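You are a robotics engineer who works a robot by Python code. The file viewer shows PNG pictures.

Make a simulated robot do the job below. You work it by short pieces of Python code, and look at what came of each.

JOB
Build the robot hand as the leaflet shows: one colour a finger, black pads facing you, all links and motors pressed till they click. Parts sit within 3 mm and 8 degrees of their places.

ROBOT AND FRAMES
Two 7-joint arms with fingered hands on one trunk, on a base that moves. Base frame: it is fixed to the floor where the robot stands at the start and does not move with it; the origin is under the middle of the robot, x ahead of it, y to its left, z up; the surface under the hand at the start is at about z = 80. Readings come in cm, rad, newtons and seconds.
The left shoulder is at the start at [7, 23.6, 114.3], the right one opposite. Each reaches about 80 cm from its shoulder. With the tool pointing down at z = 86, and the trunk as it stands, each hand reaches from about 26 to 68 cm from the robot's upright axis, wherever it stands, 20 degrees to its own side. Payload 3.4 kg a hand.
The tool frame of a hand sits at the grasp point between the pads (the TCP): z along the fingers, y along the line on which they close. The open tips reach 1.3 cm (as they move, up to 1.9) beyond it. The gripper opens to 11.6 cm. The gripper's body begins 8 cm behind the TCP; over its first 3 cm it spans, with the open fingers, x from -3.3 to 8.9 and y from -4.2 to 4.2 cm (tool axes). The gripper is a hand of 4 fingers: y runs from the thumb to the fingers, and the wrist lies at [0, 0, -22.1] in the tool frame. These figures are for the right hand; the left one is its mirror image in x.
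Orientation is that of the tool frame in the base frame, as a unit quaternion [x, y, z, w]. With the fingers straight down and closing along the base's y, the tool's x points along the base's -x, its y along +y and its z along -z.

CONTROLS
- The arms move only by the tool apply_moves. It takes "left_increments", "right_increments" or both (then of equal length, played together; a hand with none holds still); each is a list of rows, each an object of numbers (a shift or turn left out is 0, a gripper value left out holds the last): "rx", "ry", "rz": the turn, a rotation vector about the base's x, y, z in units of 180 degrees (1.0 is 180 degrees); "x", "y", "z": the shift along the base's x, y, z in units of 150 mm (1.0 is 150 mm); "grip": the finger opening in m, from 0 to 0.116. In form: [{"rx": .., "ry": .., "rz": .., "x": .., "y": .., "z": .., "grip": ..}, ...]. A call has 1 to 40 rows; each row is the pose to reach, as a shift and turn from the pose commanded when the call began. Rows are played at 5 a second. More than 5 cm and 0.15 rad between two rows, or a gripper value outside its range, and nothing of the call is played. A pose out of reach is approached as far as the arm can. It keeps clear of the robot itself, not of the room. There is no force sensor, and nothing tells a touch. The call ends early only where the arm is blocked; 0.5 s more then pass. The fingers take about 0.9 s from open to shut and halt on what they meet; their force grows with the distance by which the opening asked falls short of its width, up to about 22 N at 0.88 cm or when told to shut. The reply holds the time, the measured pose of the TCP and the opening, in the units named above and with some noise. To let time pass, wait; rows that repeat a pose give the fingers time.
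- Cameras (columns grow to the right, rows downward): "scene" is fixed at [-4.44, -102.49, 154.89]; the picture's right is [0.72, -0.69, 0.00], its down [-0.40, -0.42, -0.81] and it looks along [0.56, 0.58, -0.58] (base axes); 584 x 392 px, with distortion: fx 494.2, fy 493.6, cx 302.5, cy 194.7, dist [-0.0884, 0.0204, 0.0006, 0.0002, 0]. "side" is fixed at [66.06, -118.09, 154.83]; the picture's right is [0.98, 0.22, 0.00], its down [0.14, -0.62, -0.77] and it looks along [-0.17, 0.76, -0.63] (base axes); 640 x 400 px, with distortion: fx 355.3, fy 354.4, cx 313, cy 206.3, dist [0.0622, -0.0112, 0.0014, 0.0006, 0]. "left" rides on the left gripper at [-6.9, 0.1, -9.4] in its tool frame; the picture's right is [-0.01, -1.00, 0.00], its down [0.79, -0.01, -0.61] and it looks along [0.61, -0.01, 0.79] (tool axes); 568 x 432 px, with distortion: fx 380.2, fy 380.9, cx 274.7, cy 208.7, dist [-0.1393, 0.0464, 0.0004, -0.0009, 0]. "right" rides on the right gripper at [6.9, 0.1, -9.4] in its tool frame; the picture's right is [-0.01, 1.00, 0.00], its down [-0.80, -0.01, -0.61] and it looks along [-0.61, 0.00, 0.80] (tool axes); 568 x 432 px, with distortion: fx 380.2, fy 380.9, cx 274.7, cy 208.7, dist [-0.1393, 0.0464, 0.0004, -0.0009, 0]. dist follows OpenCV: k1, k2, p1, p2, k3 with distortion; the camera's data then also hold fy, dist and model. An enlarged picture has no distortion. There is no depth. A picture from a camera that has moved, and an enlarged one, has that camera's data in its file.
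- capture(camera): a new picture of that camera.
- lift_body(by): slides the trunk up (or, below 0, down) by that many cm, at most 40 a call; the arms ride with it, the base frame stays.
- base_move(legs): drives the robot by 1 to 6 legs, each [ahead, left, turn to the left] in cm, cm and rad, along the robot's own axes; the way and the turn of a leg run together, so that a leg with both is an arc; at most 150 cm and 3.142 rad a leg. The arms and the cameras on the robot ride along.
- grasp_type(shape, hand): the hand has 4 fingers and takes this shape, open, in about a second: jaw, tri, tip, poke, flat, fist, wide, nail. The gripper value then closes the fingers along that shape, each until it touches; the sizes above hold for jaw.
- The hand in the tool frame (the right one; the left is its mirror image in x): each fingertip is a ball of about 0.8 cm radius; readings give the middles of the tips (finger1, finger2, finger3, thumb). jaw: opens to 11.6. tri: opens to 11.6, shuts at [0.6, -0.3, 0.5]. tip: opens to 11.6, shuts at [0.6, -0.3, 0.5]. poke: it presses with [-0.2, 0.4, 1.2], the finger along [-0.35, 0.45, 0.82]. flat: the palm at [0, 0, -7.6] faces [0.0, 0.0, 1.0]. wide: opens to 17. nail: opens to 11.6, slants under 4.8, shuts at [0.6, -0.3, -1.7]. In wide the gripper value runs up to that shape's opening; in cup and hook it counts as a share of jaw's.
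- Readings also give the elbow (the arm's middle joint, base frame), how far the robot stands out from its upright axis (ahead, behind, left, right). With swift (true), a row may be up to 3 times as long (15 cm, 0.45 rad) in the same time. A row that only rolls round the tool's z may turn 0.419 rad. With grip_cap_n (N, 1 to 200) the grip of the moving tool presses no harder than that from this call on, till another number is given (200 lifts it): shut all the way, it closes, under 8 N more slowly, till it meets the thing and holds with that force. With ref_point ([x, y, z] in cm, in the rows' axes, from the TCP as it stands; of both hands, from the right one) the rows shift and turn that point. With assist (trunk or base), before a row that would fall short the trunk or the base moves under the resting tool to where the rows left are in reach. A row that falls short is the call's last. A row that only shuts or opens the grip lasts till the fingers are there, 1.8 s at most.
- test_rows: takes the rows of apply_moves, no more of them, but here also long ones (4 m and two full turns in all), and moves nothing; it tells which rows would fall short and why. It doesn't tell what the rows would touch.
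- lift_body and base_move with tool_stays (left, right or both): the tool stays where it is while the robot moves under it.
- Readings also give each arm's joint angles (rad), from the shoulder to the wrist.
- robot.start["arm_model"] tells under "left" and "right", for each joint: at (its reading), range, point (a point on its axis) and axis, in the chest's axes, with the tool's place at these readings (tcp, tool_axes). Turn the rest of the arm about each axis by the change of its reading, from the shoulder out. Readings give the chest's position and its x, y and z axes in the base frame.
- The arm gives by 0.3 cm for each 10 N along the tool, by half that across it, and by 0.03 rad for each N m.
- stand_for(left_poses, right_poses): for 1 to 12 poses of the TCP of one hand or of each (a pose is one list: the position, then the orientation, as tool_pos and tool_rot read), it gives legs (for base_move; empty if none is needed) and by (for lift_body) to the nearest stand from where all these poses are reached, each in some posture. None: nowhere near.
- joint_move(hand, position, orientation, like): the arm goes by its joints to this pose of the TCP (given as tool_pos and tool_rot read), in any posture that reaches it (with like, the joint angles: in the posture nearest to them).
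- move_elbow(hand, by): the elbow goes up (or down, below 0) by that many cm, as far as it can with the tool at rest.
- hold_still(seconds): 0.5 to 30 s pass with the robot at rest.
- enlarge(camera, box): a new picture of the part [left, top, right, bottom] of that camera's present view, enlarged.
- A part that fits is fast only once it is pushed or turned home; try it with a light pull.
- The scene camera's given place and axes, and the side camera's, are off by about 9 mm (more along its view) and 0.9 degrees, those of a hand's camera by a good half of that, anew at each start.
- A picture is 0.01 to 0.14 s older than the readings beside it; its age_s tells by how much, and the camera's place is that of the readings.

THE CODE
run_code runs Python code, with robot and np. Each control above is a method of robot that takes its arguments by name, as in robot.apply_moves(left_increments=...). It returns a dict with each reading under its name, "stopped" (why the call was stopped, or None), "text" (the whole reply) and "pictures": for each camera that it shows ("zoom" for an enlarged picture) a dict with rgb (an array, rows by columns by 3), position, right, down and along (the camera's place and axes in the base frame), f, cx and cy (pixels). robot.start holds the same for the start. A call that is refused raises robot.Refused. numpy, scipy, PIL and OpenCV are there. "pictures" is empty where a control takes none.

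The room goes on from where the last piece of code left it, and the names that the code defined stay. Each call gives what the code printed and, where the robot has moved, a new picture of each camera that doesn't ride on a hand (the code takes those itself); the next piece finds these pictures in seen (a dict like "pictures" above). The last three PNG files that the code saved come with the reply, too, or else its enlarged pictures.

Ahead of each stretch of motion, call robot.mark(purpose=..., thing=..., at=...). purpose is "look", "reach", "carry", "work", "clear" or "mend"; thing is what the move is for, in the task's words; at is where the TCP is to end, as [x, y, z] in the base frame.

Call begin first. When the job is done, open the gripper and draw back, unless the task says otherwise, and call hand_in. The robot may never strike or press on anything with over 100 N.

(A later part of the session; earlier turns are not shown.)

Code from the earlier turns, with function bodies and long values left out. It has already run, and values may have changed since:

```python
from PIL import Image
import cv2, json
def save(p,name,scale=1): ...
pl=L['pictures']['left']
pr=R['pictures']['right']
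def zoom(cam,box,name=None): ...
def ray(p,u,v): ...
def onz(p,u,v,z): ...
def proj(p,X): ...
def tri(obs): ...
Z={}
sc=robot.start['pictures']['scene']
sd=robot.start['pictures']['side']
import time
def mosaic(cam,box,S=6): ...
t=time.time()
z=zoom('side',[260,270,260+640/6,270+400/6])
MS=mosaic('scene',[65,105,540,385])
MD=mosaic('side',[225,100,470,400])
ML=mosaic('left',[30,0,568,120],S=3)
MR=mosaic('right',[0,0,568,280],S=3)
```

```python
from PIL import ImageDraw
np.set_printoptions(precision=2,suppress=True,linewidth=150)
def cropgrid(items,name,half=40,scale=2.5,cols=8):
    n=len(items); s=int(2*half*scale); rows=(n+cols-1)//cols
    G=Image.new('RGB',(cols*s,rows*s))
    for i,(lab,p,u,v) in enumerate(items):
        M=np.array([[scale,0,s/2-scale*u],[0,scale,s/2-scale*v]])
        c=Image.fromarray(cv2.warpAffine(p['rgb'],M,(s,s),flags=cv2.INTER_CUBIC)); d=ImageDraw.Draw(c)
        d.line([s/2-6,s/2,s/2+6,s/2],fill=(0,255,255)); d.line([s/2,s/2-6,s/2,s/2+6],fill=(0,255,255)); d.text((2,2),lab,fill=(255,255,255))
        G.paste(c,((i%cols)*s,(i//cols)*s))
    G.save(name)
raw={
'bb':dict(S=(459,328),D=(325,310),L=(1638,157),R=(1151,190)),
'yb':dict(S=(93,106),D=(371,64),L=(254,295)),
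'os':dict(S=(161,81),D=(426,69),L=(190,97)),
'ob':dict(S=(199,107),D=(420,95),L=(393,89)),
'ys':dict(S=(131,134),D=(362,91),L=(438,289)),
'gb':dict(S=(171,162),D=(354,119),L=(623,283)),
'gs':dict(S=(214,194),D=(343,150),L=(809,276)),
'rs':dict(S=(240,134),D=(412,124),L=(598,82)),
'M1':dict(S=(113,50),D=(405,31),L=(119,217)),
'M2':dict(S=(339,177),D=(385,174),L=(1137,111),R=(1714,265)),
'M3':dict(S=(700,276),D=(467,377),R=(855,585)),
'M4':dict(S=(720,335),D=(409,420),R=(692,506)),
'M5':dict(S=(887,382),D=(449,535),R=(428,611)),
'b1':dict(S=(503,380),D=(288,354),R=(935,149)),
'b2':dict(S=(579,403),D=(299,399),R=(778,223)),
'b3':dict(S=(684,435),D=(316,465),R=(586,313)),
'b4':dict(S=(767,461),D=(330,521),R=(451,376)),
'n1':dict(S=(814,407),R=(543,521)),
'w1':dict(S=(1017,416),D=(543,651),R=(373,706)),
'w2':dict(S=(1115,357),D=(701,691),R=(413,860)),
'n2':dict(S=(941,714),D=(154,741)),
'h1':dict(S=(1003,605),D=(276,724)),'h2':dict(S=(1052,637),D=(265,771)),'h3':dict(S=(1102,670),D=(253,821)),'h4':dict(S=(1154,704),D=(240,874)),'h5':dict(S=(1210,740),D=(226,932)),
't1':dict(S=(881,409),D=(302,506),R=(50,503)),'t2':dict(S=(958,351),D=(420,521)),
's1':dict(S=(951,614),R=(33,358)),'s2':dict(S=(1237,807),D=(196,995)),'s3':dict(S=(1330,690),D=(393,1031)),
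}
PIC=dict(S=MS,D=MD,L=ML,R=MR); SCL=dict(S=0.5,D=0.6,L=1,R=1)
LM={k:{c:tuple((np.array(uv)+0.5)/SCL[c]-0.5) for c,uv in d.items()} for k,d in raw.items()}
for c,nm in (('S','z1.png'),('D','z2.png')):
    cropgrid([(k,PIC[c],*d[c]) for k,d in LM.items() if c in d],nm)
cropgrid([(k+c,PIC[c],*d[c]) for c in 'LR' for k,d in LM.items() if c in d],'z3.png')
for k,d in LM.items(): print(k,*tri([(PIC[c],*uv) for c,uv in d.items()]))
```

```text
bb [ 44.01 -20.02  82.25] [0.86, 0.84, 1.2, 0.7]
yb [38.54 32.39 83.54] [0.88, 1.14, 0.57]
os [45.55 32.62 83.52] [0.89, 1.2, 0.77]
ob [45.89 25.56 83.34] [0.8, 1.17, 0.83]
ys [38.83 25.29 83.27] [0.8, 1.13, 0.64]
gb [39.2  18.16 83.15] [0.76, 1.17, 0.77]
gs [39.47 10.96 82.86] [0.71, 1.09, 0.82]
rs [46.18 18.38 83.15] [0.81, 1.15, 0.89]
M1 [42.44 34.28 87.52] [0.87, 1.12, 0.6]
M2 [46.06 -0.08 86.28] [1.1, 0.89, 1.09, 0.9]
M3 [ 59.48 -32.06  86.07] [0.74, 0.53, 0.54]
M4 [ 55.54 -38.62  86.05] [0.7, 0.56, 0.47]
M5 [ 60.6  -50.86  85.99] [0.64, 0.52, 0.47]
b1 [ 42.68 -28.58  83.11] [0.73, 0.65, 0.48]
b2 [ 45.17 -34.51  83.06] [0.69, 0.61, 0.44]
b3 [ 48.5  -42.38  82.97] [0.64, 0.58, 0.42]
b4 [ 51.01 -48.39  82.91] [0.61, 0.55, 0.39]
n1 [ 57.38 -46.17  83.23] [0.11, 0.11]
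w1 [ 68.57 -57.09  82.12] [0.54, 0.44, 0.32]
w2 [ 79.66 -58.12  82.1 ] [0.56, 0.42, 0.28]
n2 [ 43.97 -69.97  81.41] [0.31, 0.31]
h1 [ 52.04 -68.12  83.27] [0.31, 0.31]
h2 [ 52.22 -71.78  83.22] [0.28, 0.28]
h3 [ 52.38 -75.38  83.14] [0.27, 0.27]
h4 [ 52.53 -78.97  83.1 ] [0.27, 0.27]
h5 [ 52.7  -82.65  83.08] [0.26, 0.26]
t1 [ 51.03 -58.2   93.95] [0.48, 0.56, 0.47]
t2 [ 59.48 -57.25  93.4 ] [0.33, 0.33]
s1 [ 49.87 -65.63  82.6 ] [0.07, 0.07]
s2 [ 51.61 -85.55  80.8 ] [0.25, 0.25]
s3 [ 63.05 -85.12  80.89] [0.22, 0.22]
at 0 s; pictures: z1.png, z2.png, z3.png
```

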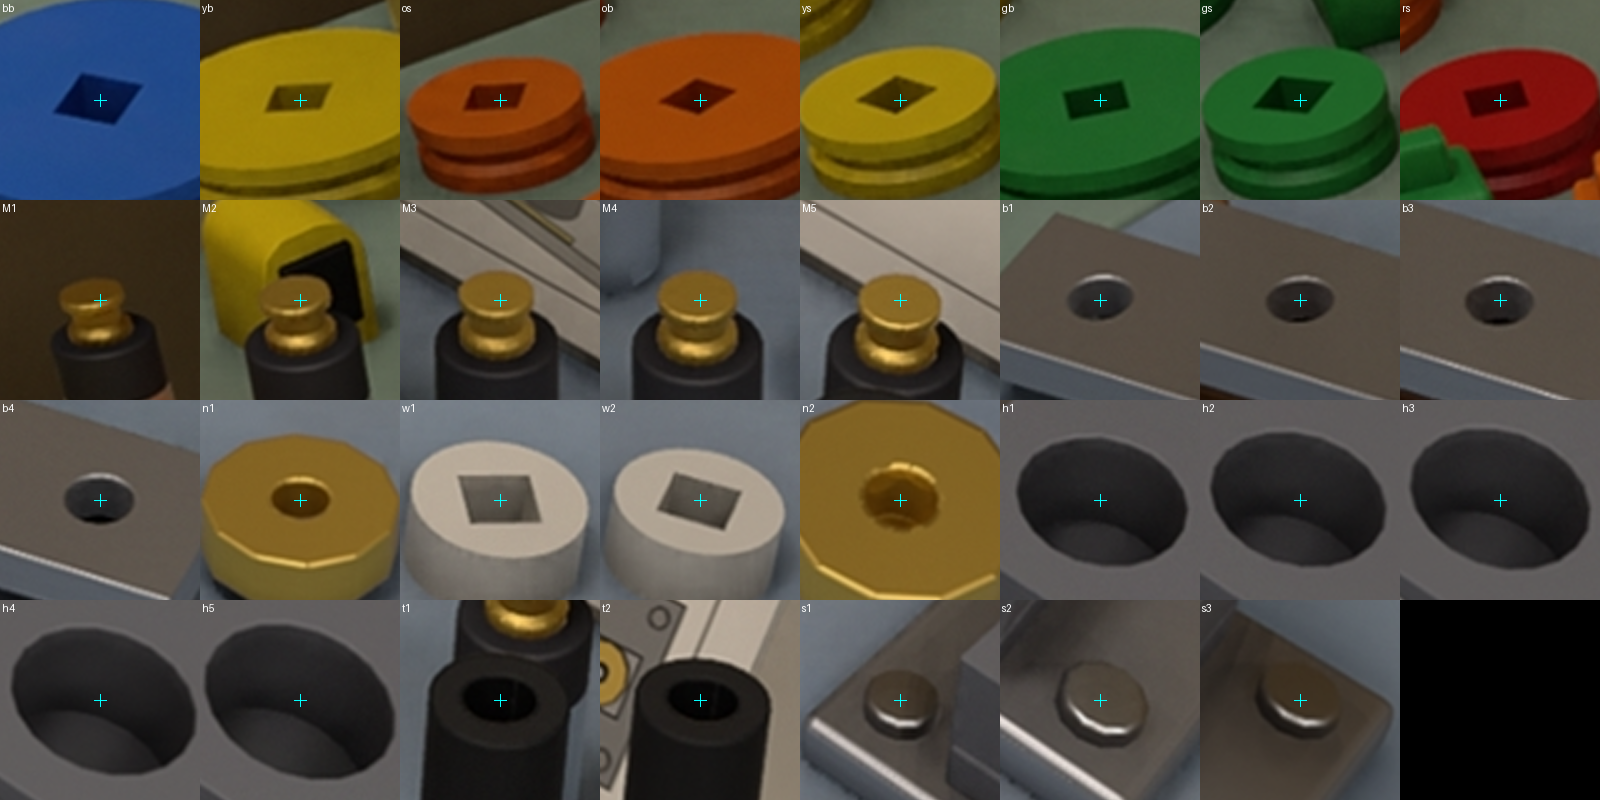

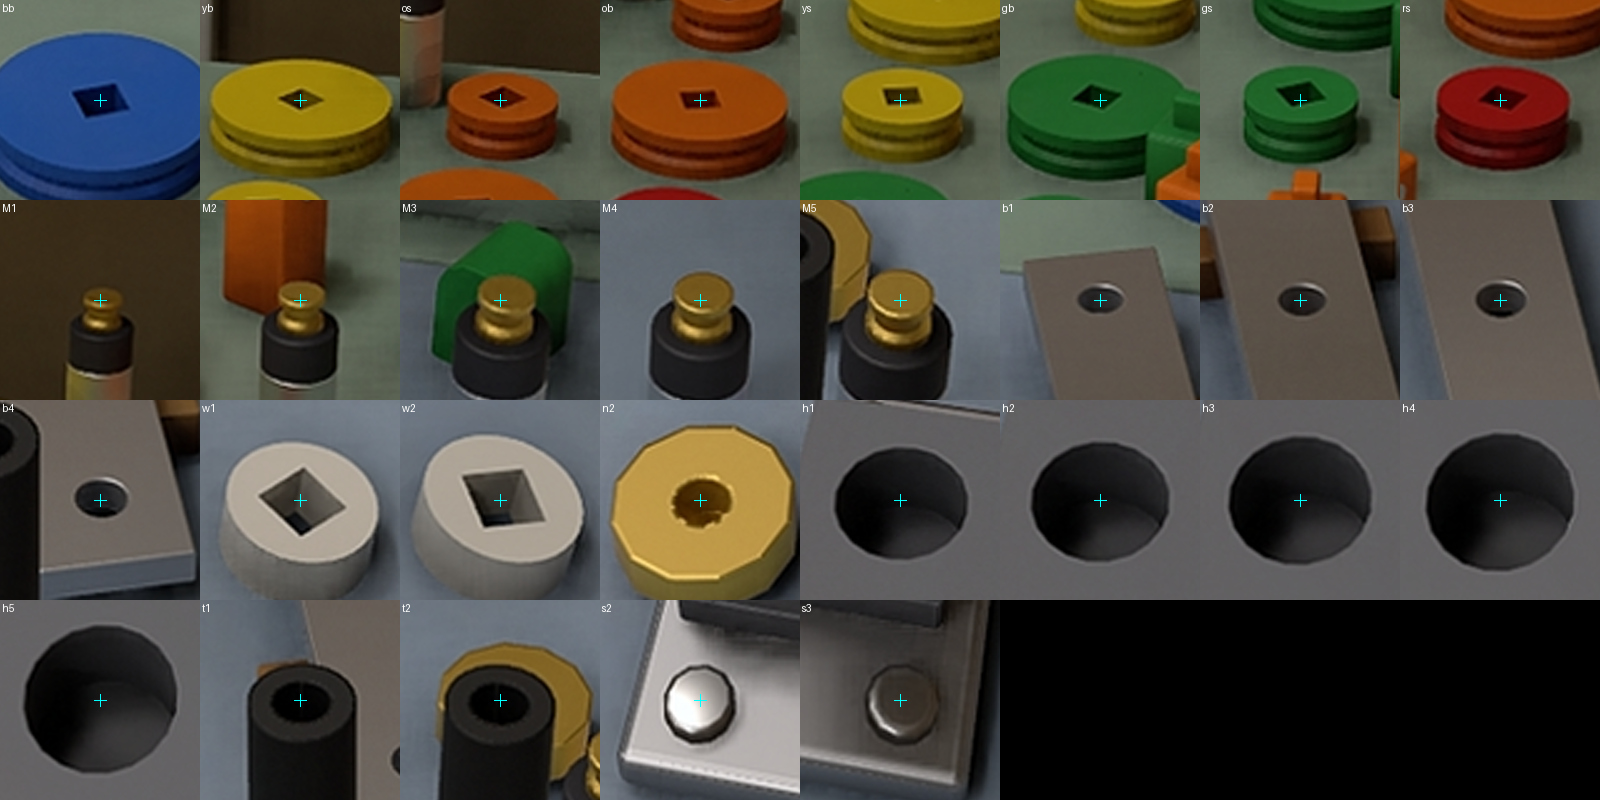

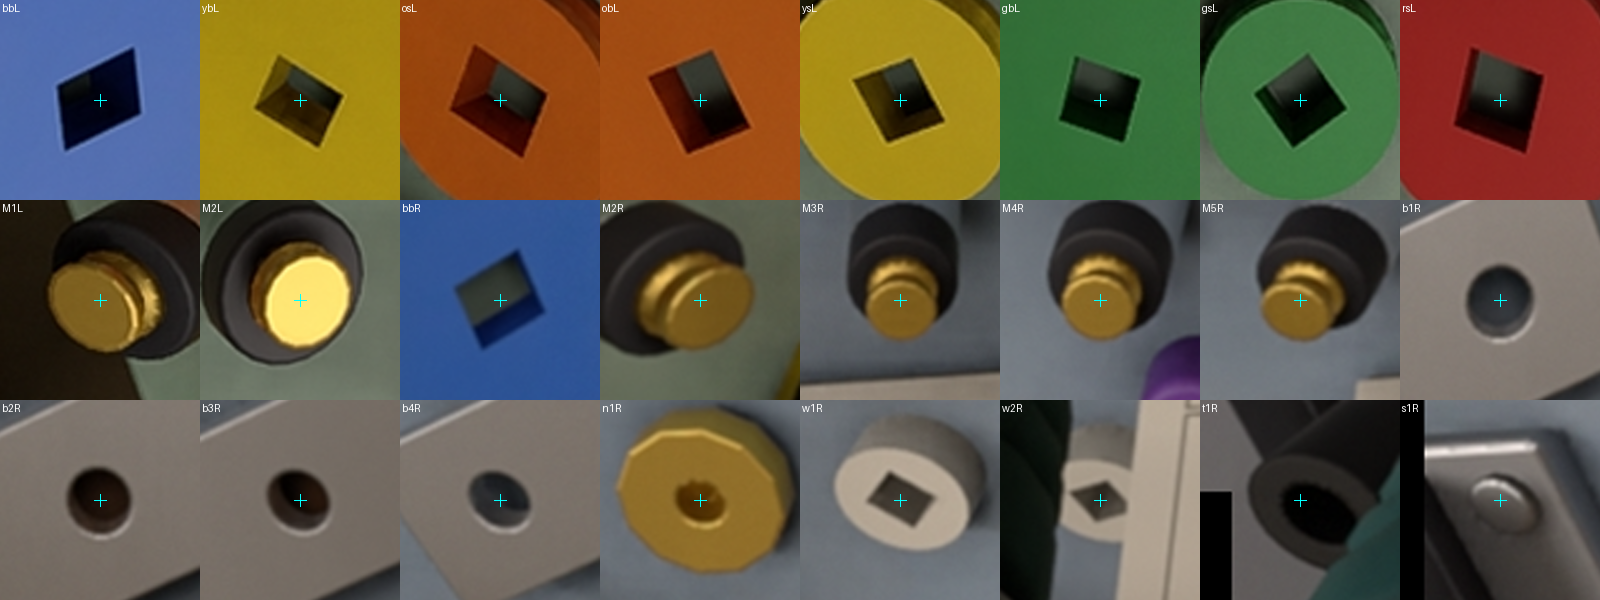

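```python
from scipy.spatial.transform import Rotation as Rot
from scipy.optimize import least_squares
corr={'S':dict(bb=(-2,-1),yb=(-1,-2.5),os=(-4,-3),ob=(-2.5,-4),ys=(-3,-6),gb=(-3,0),gs=(-6,-6),rs=(-3,-1.5),M1=(-8,-5),M2=(-4.5,-6),M3=(-3.5,-7),M4=(-2.5,-5),M5=(-1,-1),b1=(0,-2.5),b2=(0,-1),b3=(-1,0),b4=(-1,-1.5),n1=(1,-2.5),w1=(0,-1),w2=(0,1),n2=(0,-3),h1=(2,1.5),h2=(-2,-1),h3=(0,-1),h4=(4,1),h5=(0,1.5),t1=(0,-1),t2=(2,-1),s1=(1,-4),s2=(2,-3),s3=(-1,-5)),
'D':dict(bb=(1,1),yb=(0,-1),os=(2,-2.5),ob=(0,0),ys=(2,-4),gb=(-2,-2),gs=(1,-5),rs=(2,-2),M1=(3,-2),M2=(2,-7),M3=(7,-7),M4=(3,-8),M5=(1,-7),b1=(1,-1),b2=(2,0),b3=(1,0),b4=(1,-2),w1=(2,1),w2=(4,-1),n2=(1,-1),h1=(1.5,3),h2=(0,2),h3=(0,0),h4=(0,2),h5=(0,-1),t1=(1,2),t2=(-1,2),s2=(-1,0),s3=(3,-2)),
'L':dict(bb=(-1,-1),yb=(-1,1),os=(-1,1),ob=(0,2),ys=(-1,0),gb=(0,-1),gs=(0,1),rs=(-1,0),M1=(-9,6),M2=(7,2)),
'R':dict(bb=(0,0),M2=(12,9),M3=(1,9),M4=(-1,6),M5=(-4,11),b1=(0,3),b2=(-1,2),b3=(-1,2),b4=(0,2),n1=(0,3),w1=(1,-1),w2=(0,0),t1=(17,11),s1=(2,3))}
for c,d in corr.items():
    for k,(a,b) in d.items(): LM[k][c]=(LM[k][c][0]+a/2.5,LM[k][c][1]+b/2.5)
def Rc(p): return np.stack([p['right'],p['down'],p['along']],1).astype(float)
def adj(p,x):
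    # x: 3 shift (camera axes), 3 rotvec (camera axes)
    R0=Rc(p); R1=R0@Rot.from_rotvec(x[3:6]).as_matrix()
    q=dict(p); q['position']=np.array(p['position'])+R0@x[:3]; q['right'],q['down'],q['along']=R1[:,0],R1[:,1],R1[:,2]
    return q
OBS=[(k,c,{kk:vv for kk,vv in PIC[c].items() if kk!='rgb'},uv[0],uv[1],1.0,'start'+c) for k,d in LM.items() for c,uv in d.items()]
SAMEZ=[['bb','yb','os','ob','ys','gb','gs','rs'],['M1','M2','M3','M4','M5'],['b1','b2','b3','b4'],['w1','w2'],['n1','n2'],['h1','h2','h3','h4','h5'],['t1','t2'],['s1','s2','s3']]
CAL={c:np.zeros(6) for c in 'SDLR'}; PT={}
def BA(verbose=True):
    names=sorted({o[0] for o in OBS}); idx={k:i for i,k in enumerate(names)}
    views=sorted({o[6] for o in OBS if o[1] in 'LR'}); vi={k:i for i,k in enumerate(views)}
    X0=np.array([PT[k] if k in PT else tri([(adj(o[2],CAL[o[1]]),o[3],o[4]) for o in OBS if o[0]==k])[0] for k in names])
    nv=len(views)
    groups={}
    for j,o in enumerate(OBS): groups.setdefault((o[1],o[6],id(o[2]) if o[6][:5]!='start' else 0),[]).append(j)
    def un(x): return {c:x[6*i:6*i+6] for i,c in enumerate('SDLR')},x[24:24+6*nv].reshape(-1,6),x[24+6*nv:].reshape(-1,3)
    def res(x,ret=False):
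        C,V,X=un(x); r=np.zeros((len(OBS),2))
        for (c,v,_),js in groups.items():
            p=adj(OBS[js[0]][2],C[c]+(V[vi[v]] if c in 'LR' else 0))
            r[js]=(proj(p,X[[idx[OBS[j][0]] for j in js]])-np.array([OBS[j][3:5] for j in js]))/np.array([OBS[j][5] for j in js])[:,None]
        if ret: return r
        out=[r.ravel()]
        for c in 'SD': out.append(C[c]/np.array([.5,.5,.9,.009,.009,.009]))
        for c in 'LR': out.append(C[c]/np.array([.3,.3,.5,.005,.005,.005]))
        out.append((V/np.array([.04,.04,.04,.001,.001,.001])).ravel())
        for g in SAMEZ:
            zz=np.array([X[idx[k],2] for k in g if k in idx]); out.append((zz-zz.mean())/0.02)
        return np.concatenate(out)
    x0=np.concatenate([CAL[c] for c in 'SDLR']+[np.zeros(6*nv),X0.ravel()])
    s=least_squares(res,x0,x_scale='jac',loss='soft_l1',f_scale=2.0)
    C,V,X=un(s.x); r=res(s.x,True)
    cov=np.linalg.inv(s.jac.T@s.jac); sg=np.sqrt(np.diag(cov))
    for c in C: CAL[c]=C[c].copy()
    for k in names: PT[k]=X[idx[k]].copy()
    if verbose:
        for i,c in enumerate('SDLR'): print(c,C[c][:3],np.degrees(C[c][3:]),'sd',sg[6*i:6*i+3],np.degrees(sg[6*i+3:6*i+6]))
        print('rms',np.sqrt((r**2).mean()),[(OBS[j][0],OBS[j][6],r[j].round(1)) for j in np.argsort(-np.abs(r).max(1))[:6]])
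    return V,views
BA()
for k in PT: print(k,PT[k])
```

```text
S [0.08 0.11 0.25] [-0.58 -0.05 -0.66] sd [0.32 0.3  0.54] [0.11 0.15 0.13]
D [-0.82 -0.34  0.25] [-0.18 -0.04 -0.18] sd [0.37 0.31 0.57] [0.08 0.16 0.16]
L [-0.07 -0.27 -0.91] [ 0.14  0.33 -0.25] sd [0.27 0.28 0.32] [0.24 0.18 0.16]
R [-0.1  -0.14 -0.05] [0.2  0.36 0.3 ] sd [0.22 0.25 0.27] [0.17 0.16 0.16]
rms 0.24254877325344892 [('M1', 'startS', array([-0.2, -0.9])), ('b4', 'startR', array([ 0.1, -0.7])), ('s1', 'startS', array([-0. ,  0.6])), ('M2', 'startD', array([-0.6,  0.5])), ('s3', 'startS', array([ 0.1, -0.6])), ('M3', 'startR', array([-0.2,  0.6]))]
M1 [41.84 35.62 85.64]
M2 [45.8  -0.11 85.65]
M3 [ 59.   -32.05  85.65]
M4 [ 55.03 -38.68  85.65]
M5 [ 60.09 -50.94  85.65]
b1 [ 42.17 -28.59  82.37]
b2 [ 44.69 -34.58  82.37]
b3 [ 48.01 -42.49  82.37]
b4 [ 50.52 -48.48  82.37]
bb [ 43.81 -20.32  81.67]
gb [38.62 18.38 81.67]
gs [38.96 10.91 81.67]
h1 [ 51.3  -68.8   83.56]
h2 [ 51.46 -72.39  83.56]
h3 [ 51.63 -75.98  83.56]
h4 [ 51.8  -79.58  83.56]
h5 [ 51.97 -83.17  83.56]
n1 [ 57.62 -46.27  81.81]
n2 [ 43.3  -70.68  81.81]
ob [45.43 26.2  81.67]
os [45.08 33.68 81.67]
rs [45.79 18.71 81.67]
s1 [ 49.95 -65.95  81.44]
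s2 [ 50.91 -86.1   81.43]
s3 [ 62.28 -85.55  81.43]
t1 [ 50.61 -58.26  93.48]
t2 [ 58.59 -57.86  93.48]
w1 [ 68.08 -57.08  81.6 ]
w2 [ 79.17 -58.05  81.6 ]
yb [37.9  33.34 81.67]
ys [38.26 25.86 81.67]
at 0 s; pictures: none, as the robot has not moved
```

```python
def cal(p,c): return adj(p,CAL[c])
def P(c): return cal(PIC[c],c)
def up(uv,c): return tuple((np.array(uv)+0.5)/SCL[c]-0.5)
print('table',tri([(P('S'),*up((25,121),'S')),(P('D'),*up((336,55),'D')),(P('L'),195,406)]), tri([(P('S'),*up((415,423),'S')),(P('D'),*up((229,343),'D')),(P('L'),1660,357)]))
def view(p,X,half=3.5,size=520,draw=None,grid=True):
    # crop about a 3D point; returns PIL image and the virtual camera of the crop
    u,v=proj(p,X)[0]; dist=(np.array(X)-p['position'])@p['along']; s=size/(2*half*p['f']/dist)
    M=np.array([[s,0,size/2-s*u],[0,s,size/2-s*v]])
    q={k:p[k] for k in ('position','right','down','along')}; q.update(f=p['f']*s,fy=p.get('fy',p['f'])*s,cx=s*p['cx']+M[0,2],cy=s*p['cy']+M[1,2])
    if 'dist' in p: q['dist']=p['dist']
    q['rgb']=cv2.warpAffine(p['rgb'],M,(size,size),flags=cv2.INTER_CUBIC)
    return q
def sheet(qs,name,cols=3,lines=None,labels=None,gamma=0.8):
    s=qs[0]['rgb'].shape[0]; w=qs[0]['rgb'].shape[1]; rows=(len(qs)+cols-1)//cols
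    G=np.zeros((rows*s,cols*w,3),np.uint8)
    for i,q in enumerate(qs):
        im=(255*(q['rgb']/255.)**gamma).astype(np.uint8).copy()
        ls=lines[i] if isinstance(lines,dict) else lines
        for l in (ls or []):
            col=(0,255,255)
            if isinstance(l,tuple): l,col=l
            pts=proj(q,l)
            if np.abs(pts).max()<1e5:
                cv2.polylines(im,[np.round(pts*16).astype(np.int32)],False,col,1,cv2.LINE_AA,4)
        if labels: cv2.putText(im,labels[i],(4,16),0,0.55,(255,255,255),1,cv2.LINE_AA)
        G[(i//cols)*s:(i//cols+1)*s,(i%cols)*w:(i%cols+1)*w]=im
    Image.fromarray(G).save(name)
for k,a,b in (('p1',(1136,412),(386,644)),('p2',(1181,436),(378,687)),('p3',(1229,462),(370,733)),('p4',(1279,488),(361,782)),('p5',(1326,596),(347,910))):
    X,e=tri([(P('S'),*up(a,'S')),(P('D'),*up(b,'D'))]); print(k,X,e); PT['_'+k]=X
rough={'Rp':((1264,358),(772,789)),'Gp':((1357,404),(778,897)),'Bp':((841,608),(168,612)),'Bm':((749,547),(209,545)),'Yp':((410,222),(371,222)),'Rm':((358,219),(361,205)),'Ym':((292,239),(313,194)),'Om':((280,202),(343,169)),'Op':((268,147),(378,131)),'Gm':((225,144),(376,120)),
'Bt':((1215,343),(784,750)),'Ot':((1303,562),(516,940)),'Gt':((657,275),(468,366)),'Yt':((335,158),(423,166)),'Rt':((260,63),(483,85))}
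RG={}
for k,(a,b) in rough.items():
    X,e=tri([(P('S'),*up(a,'S')),(P('D'),*up(b,'D'))]); print(k,X,e); RG[k]=X
V1=[view(P(c),RG[k]-[0,0,2.6],half=4) for c in 'SD' for k in ('Rp','Gp','Bp')]
sheet(V1,'z1.png')
V2=[view(P(c),RG[k]-[0,0,1.6],half=3) for c in 'SD' for k in ('Bm','Bt','Ot')]
sheet(V2,'z2.png')
```

```text
table (array([32.47, 37.89, 80.17]), [0.16, 0.18, 0.1]) (array([ 35.67, -25.91,  80.3 ]), [0.16, 0.12, 0.07])
p1 [ 58.62 -71.03  96.63] [0.01, 0.01]
p2 [ 58.74 -74.06  96.63] [0.03, 0.03]
p3 [ 58.88 -77.13  96.62] [0.02, 0.02]
p4 [ 59.01 -80.21  96.68] [0.03, 0.03]
p5 [ 59.2  -84.38  91.18] [0.04, 0.04]
Rp [ 82.55 -68.03  85.68] [0.04, 0.04]
Gp [ 82.51 -75.36  85.9 ] [0.04, 0.04]
Bp [ 42.13 -63.27  85.98] [0.12, 0.12]
Bm [ 42.56 -54.91  84.33] [0.0, 0.0]
Yp [ 46.28 -10.55  85.91] [0.08, 0.08]
Rm [44.27 -5.47 84.58] [0.06, 0.06]
Ym [38.83 -4.04 84.34] [0.04, 0.04]
Om [40.88  1.52 84.45] [0.07, 0.07]
Op [43.52  7.7  86.11] [0.07, 0.07]
Gm [42.2  13.77 84.22] [0.03, 0.03]
Bt [ 83.93 -63.48  83.69] [0.06, 0.06]
Ot [ 68.34 -79.84  83.54] [0.07, 0.07]
Gt [ 58.57 -27.46  83.18] [0.16, 0.16]
Yt [48.96  6.31 83.26] [0.01, 0.01]
Rt [53.   27.27 83.32] [0.02, 0.02]
at 0 s; pictures: z1.png, z2.png
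```

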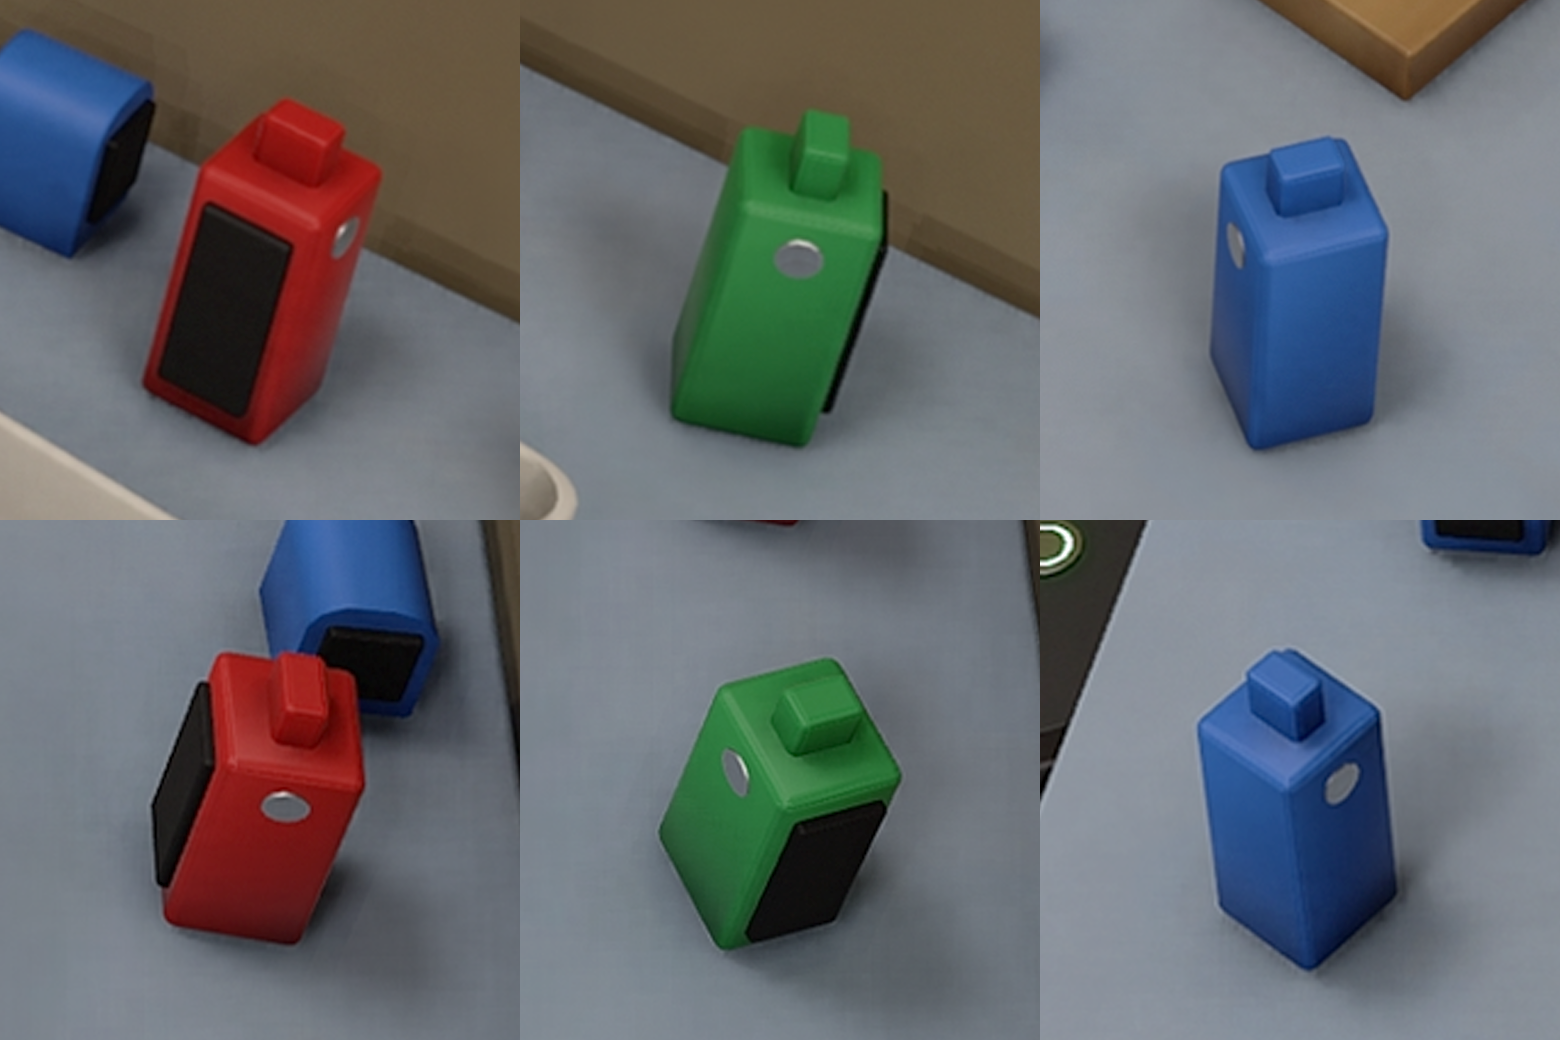

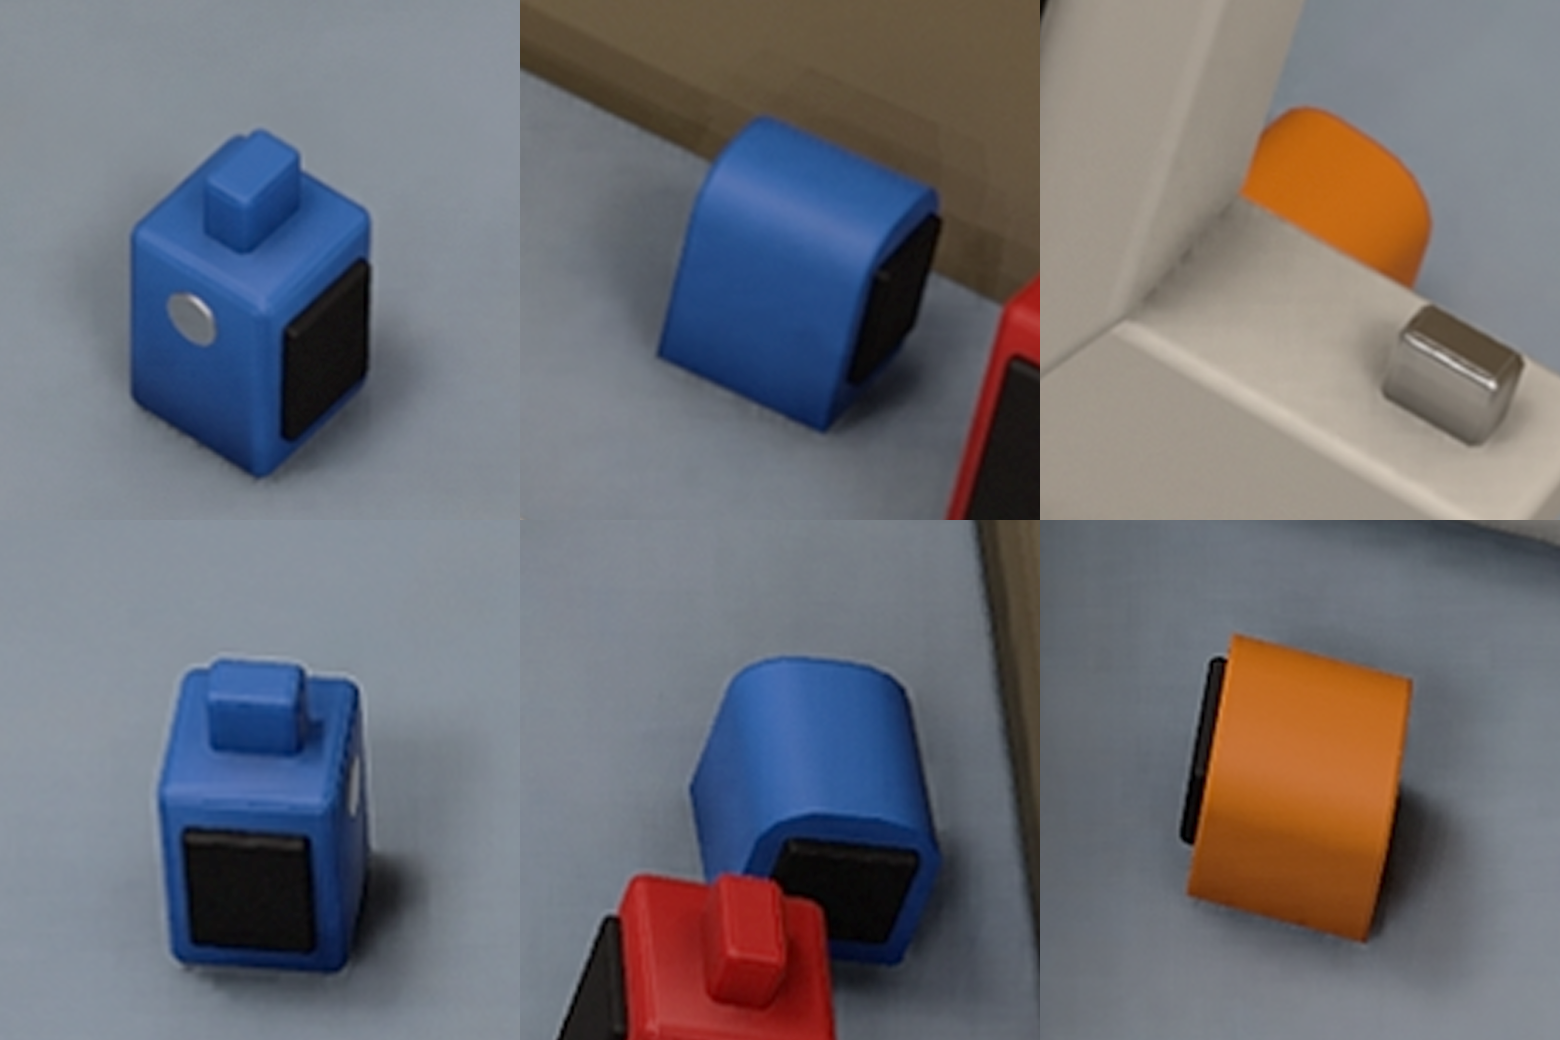

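```python
from scipy.spatial import ConvexHull
from scipy.ndimage import map_coordinates, gaussian_filter
_ii=np.arange(60)+0.5; _ph=np.arccos(1-2*_ii/60); _th=np.pi*(1+5**.5)*_ii
SPH=np.vstack([np.stack([np.cos(_th)*np.sin(_ph),np.sin(_th)*np.sin(_ph),np.cos(_ph)],1),np.eye(3),-np.eye(3)])
def rbox(c,s,r):
    cs=np.array([[a,b,d] for a in(-1,1) for b in(-1,1) for d in(-1,1)])
    out=[]
    for k in cs:
        m=(SPH*k>=-1e-9).all(1); out.append(np.array(c)+k*(np.array(s)/2-r)+r*SPH[m])
    return np.vstack(out)
def cyl(r,z0,z1,n=32):
    a=np.arange(n)*2*np.pi/n; return np.vstack([np.stack([r*np.cos(a),r*np.sin(a),np.full(n,z)],1) for z in (z0,z1)])
DIM=dict(w=2.0,d=2.2,hp=4.8,hm=3.3,ht=3.2,pw=1.2,pd=0.7,ph=0.8,po=0.2,padw=1.6,padt=0.15,pad0=0.3,pad1=0.5,r=0.15,tpad0=0.4,tpad1=2.4,tr=0.8,
         mr=0.9,mh=4.4,mb=3.2,gr=0.5,gh=5.3,z0=80.25)
def model(kind,D=None):
    D=D or DIM
    if kind in 'pm':
        h=D['h'+kind]
        return [('c',rbox([0,0,h/2],[D['d'],D['w'],h],D['r'])),('c',rbox([D['po'],0,h+D['ph']/2-0.2],[D['pd'],D['pw'],D['ph']+0.4],0.12)),
                ('k',rbox([-D['d']/2-D['padt']/2+0.02,0,(D['pad0']+h-D['pad1'])/2],[D['padt']+0.04,D['padw'],h-D['pad0']-D['pad1']],0.05))]
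    if kind=='t':
        a=np.linspace(0,np.pi,13); prof=[(D['w']/2*np.cos(t),D['ht']-D['tr']+D['tr']*np.sin(t)) for t in a]+[(-D['w']/2,0),(D['w']/2,0)]
        return [('c',np.array([[x,y,z] for x in(-D['d']/2,D['d']/2) for y,z in prof])),
                ('k',rbox([-D['d']/2-D['padt']/2+0.02,0,(D['tpad0']+D['tpad1'])/2],[D['padt']+0.04,D['padw'],D['tpad1']-D['tpad0']],0.05))]
    if kind=='M':
        return [('s',cyl(D['mr'],0,D['mb'])),('k',cyl(D['mr'],D['mb'],D['mh'])),('g',cyl(D['gr'],D['mh'],D['gh']))]
HUE=dict(R=0,O=22,Y=50,G=132,B=218)
def classmap(rgb,col):
    f=rgb.astype(np.float32)/255; hsv=cv2.cvtColor(f,cv2.COLOR_RGB2HSV); h,s,v=hsv[...,0],hsv[...,1],hsv[...,2]
    if col=='k': return np.clip((0.22-v)/0.08,0,1)
    if col=='g': col='Y'; h=h+8
    dh=np.abs((h-HUE[col]+180)%360-180); tol=dict(R=13,O=12,Y=12,G=22,B=16)[col]
    return np.clip((tol+4-dh)/4,0,1)*np.clip((s-0.42)/0.12,0,1)*np.clip((v-0.08)/0.05,0,1)
def xf(T,pts): return pts@T[:3,:3].T+T[:3,3]
def mkT(pos,R=None):
    T=np.eye(4); T[:3,3]=pos
    if R is not None: T[:3,:3]=R
    return T
def Rz(deg): return Rot.from_euler('z',deg,degrees=True).as_matrix()
def edges(q,pieces,T,col,rng):
    """sample the outline, search the edge along the normal; returns (piece,i,j,t,normal,point)"""
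    if '_g' not in q: q['_g']=cv2.GaussianBlur(q['rgb'].astype(np.float32),(0,0),1.2); q['_c']={}
    def cm(c):
        if c not in q['_c']: q['_c'][c]=classmap(q['_g'],c)
        return q['_c'][c]
    pp=[proj(q,xf(T,v)) for _,v in pieces]; hs=[ConvexHull(p) for p in pp]; out=[]
    camloc=T[:3,:3].T@(q['position']-T[:3,3]); padvis=camloc[0]<-1.3 or col=='M'
    H,W=q['rgb'].shape[:2]
    for n,((c,v),p,h) in enumerate(zip(pieces,pp,hs)):
        if c=='s': continue
        vs=h.vertices; a=p[vs]; b=np.roll(a,-1,0); L=np.linalg.norm(b-a,axis=1); cum=np.r_[0,np.cumsum(L)]
        ss=np.arange(2,cum[-1],5.); e=np.searchsorted(cum,ss)-1; t=(ss-cum[e])/L[e]
        pt=a[e]+(b-a)[e]*t[:,None]; d=((b-a)/L[:,None])[e]; nr=np.stack([d[:,1],-d[:,0]],1)
        ok=(pt[:,0]>rng+4)&(pt[:,0]<W-rng-4)&(pt[:,1]>rng+4)&(pt[:,1]<H-rng-4)
        for m,h2 in enumerate(hs):
            if m==n or (c=='k' and padvis and pieces[m][0]!='g') or c=='g' and pieces[m][0]!='g' and False: continue
            ins=(pt@h2.equations[:,:2].T+h2.equations[:,2]).max(1)<2
            if c=='g': continue
            ok&=~ins
        for o in q.get('_occ',[]):
            ok&=~((pt@o[:,:2].T+o[:,2]).max(1)<3)
        ks=np.arange(-rng-4,rng+4.01,0.5); S=pt[:,None,:]+nr[:,None,:]*ks[None,:,None]
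        I=np.stack([map_coordinates(q['_g'][...,ch],[S[...,1],S[...,0]],order=1,mode='nearest') for ch in range(3)],-1)
        C=map_coordinates(cm(col if c=='c' else c),[S[...,1],S[...,0]],order=1,mode='nearest')
        g=np.linalg.norm(I[:,10:-6]-I[:,6:-10],axis=2); cd=C[:,:-16]*(1-C[:,16:]); sc_=g*cd
        kk=ks[8:-8]
        for i in np.where(ok)[0]:
            j=np.argmax(sc_[i])
            if sc_[i,j]<4 or j==0 or j==len(kk)-1: continue
            lo,hi=max(0,j-4),min(len(kk),j+5); w=np.clip(g[i,lo:hi]-0.6*g[i,lo:hi].max(),0,None); k=(w*kk[lo:hi]).sum()/w.sum()
            out.append((n,vs[e[i]],vs[(e[i]+1)%len(vs)],t[i],*nr[i],*(pt[i]+k*nr[i])))
    return np.array(out).reshape(-1,8)
def eres(q,pieces,T,E):
    r=np.zeros(len(E))
    for n,(_,v) in enumerate(pieces):
        m=E[:,0]==n
        if not m.any(): continue
        e=E[m]; X=v[e[:,1].astype(int)]*(1-e[:,3:4])+v[e[:,2].astype(int)]*e[:,3:4]
        r[m]=((proj(q,xf(T,X))-e[:,6:8])*e[:,4:6]).sum(1)
    return r
def outline(q,pieces,T,col=(0,255,255)):
    out=[]
    for _,v in pieces:
        X=xf(T,v); h=ConvexHull(proj(q,X)).vertices; out.append((X[np.r_[h,h[0]]],col))
    return out
YAW0=dict(Rp=5,Gp=130,Bp=-130,Bm=105,Yp=25,Rm=5,Ym=-145,Om=5,Op=-115,Gm=-100,Bt=95,Ot=0,Gt=-130,Yt=100,Rt=110)
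PART={k:np.array([RG[k][0],RG[k][1],YAW0[k]],float) for k in RG}
for k in PART:
    if k[1]!='t': PART[k][:2]-=0.2*Rz(PART[k][2])[:2,0]
def Tof(k,x=None,z0=None):
    x=PART[k] if x is None else x
    return mkT([x[0],x[1],z0 or DIM['z0']],Rz(x[2]))
def partviews(k,size=300):
    h=dict(p=5.6,m=4.1,t=3.2)[k[1]]; X=np.array([*PART[k][:2],80.25+h/2]); out=[]
    for c in 'SDLR':
        p=P(c); u,v=proj(p,X)[0]
        if 20<u<p['rgb'].shape[1]-20 and 20<v<p['rgb'].shape[0]-20 and not (c=='R' and v>620):
            q=view(p,X,half=h*0.55+0.9,size=size); q['name']=k+c; out.append(q)
    return out
PV={k:partviews(k) for k in PART}
def showparts(keys,name,cols=6):
    qs=[q for k in keys for q in PV[k]]
    sheet(qs,name,cols=cols,lines={i:outline(q,model(q['name'][1]),Tof(q['name'][:2])) for i,q in enumerate(qs)},labels=[q['name'] for q in qs])
showparts([k for k in PART if k[1]=='p'],'z1.png',5);showparts([k for k in PART if k[1]=='m'],'z2.png',6);showparts([k for k in PART if k[1]=='t'],'z3.png',5)
```

```text
at 0 s; pictures: z1.png, z2.png, z3.png
```

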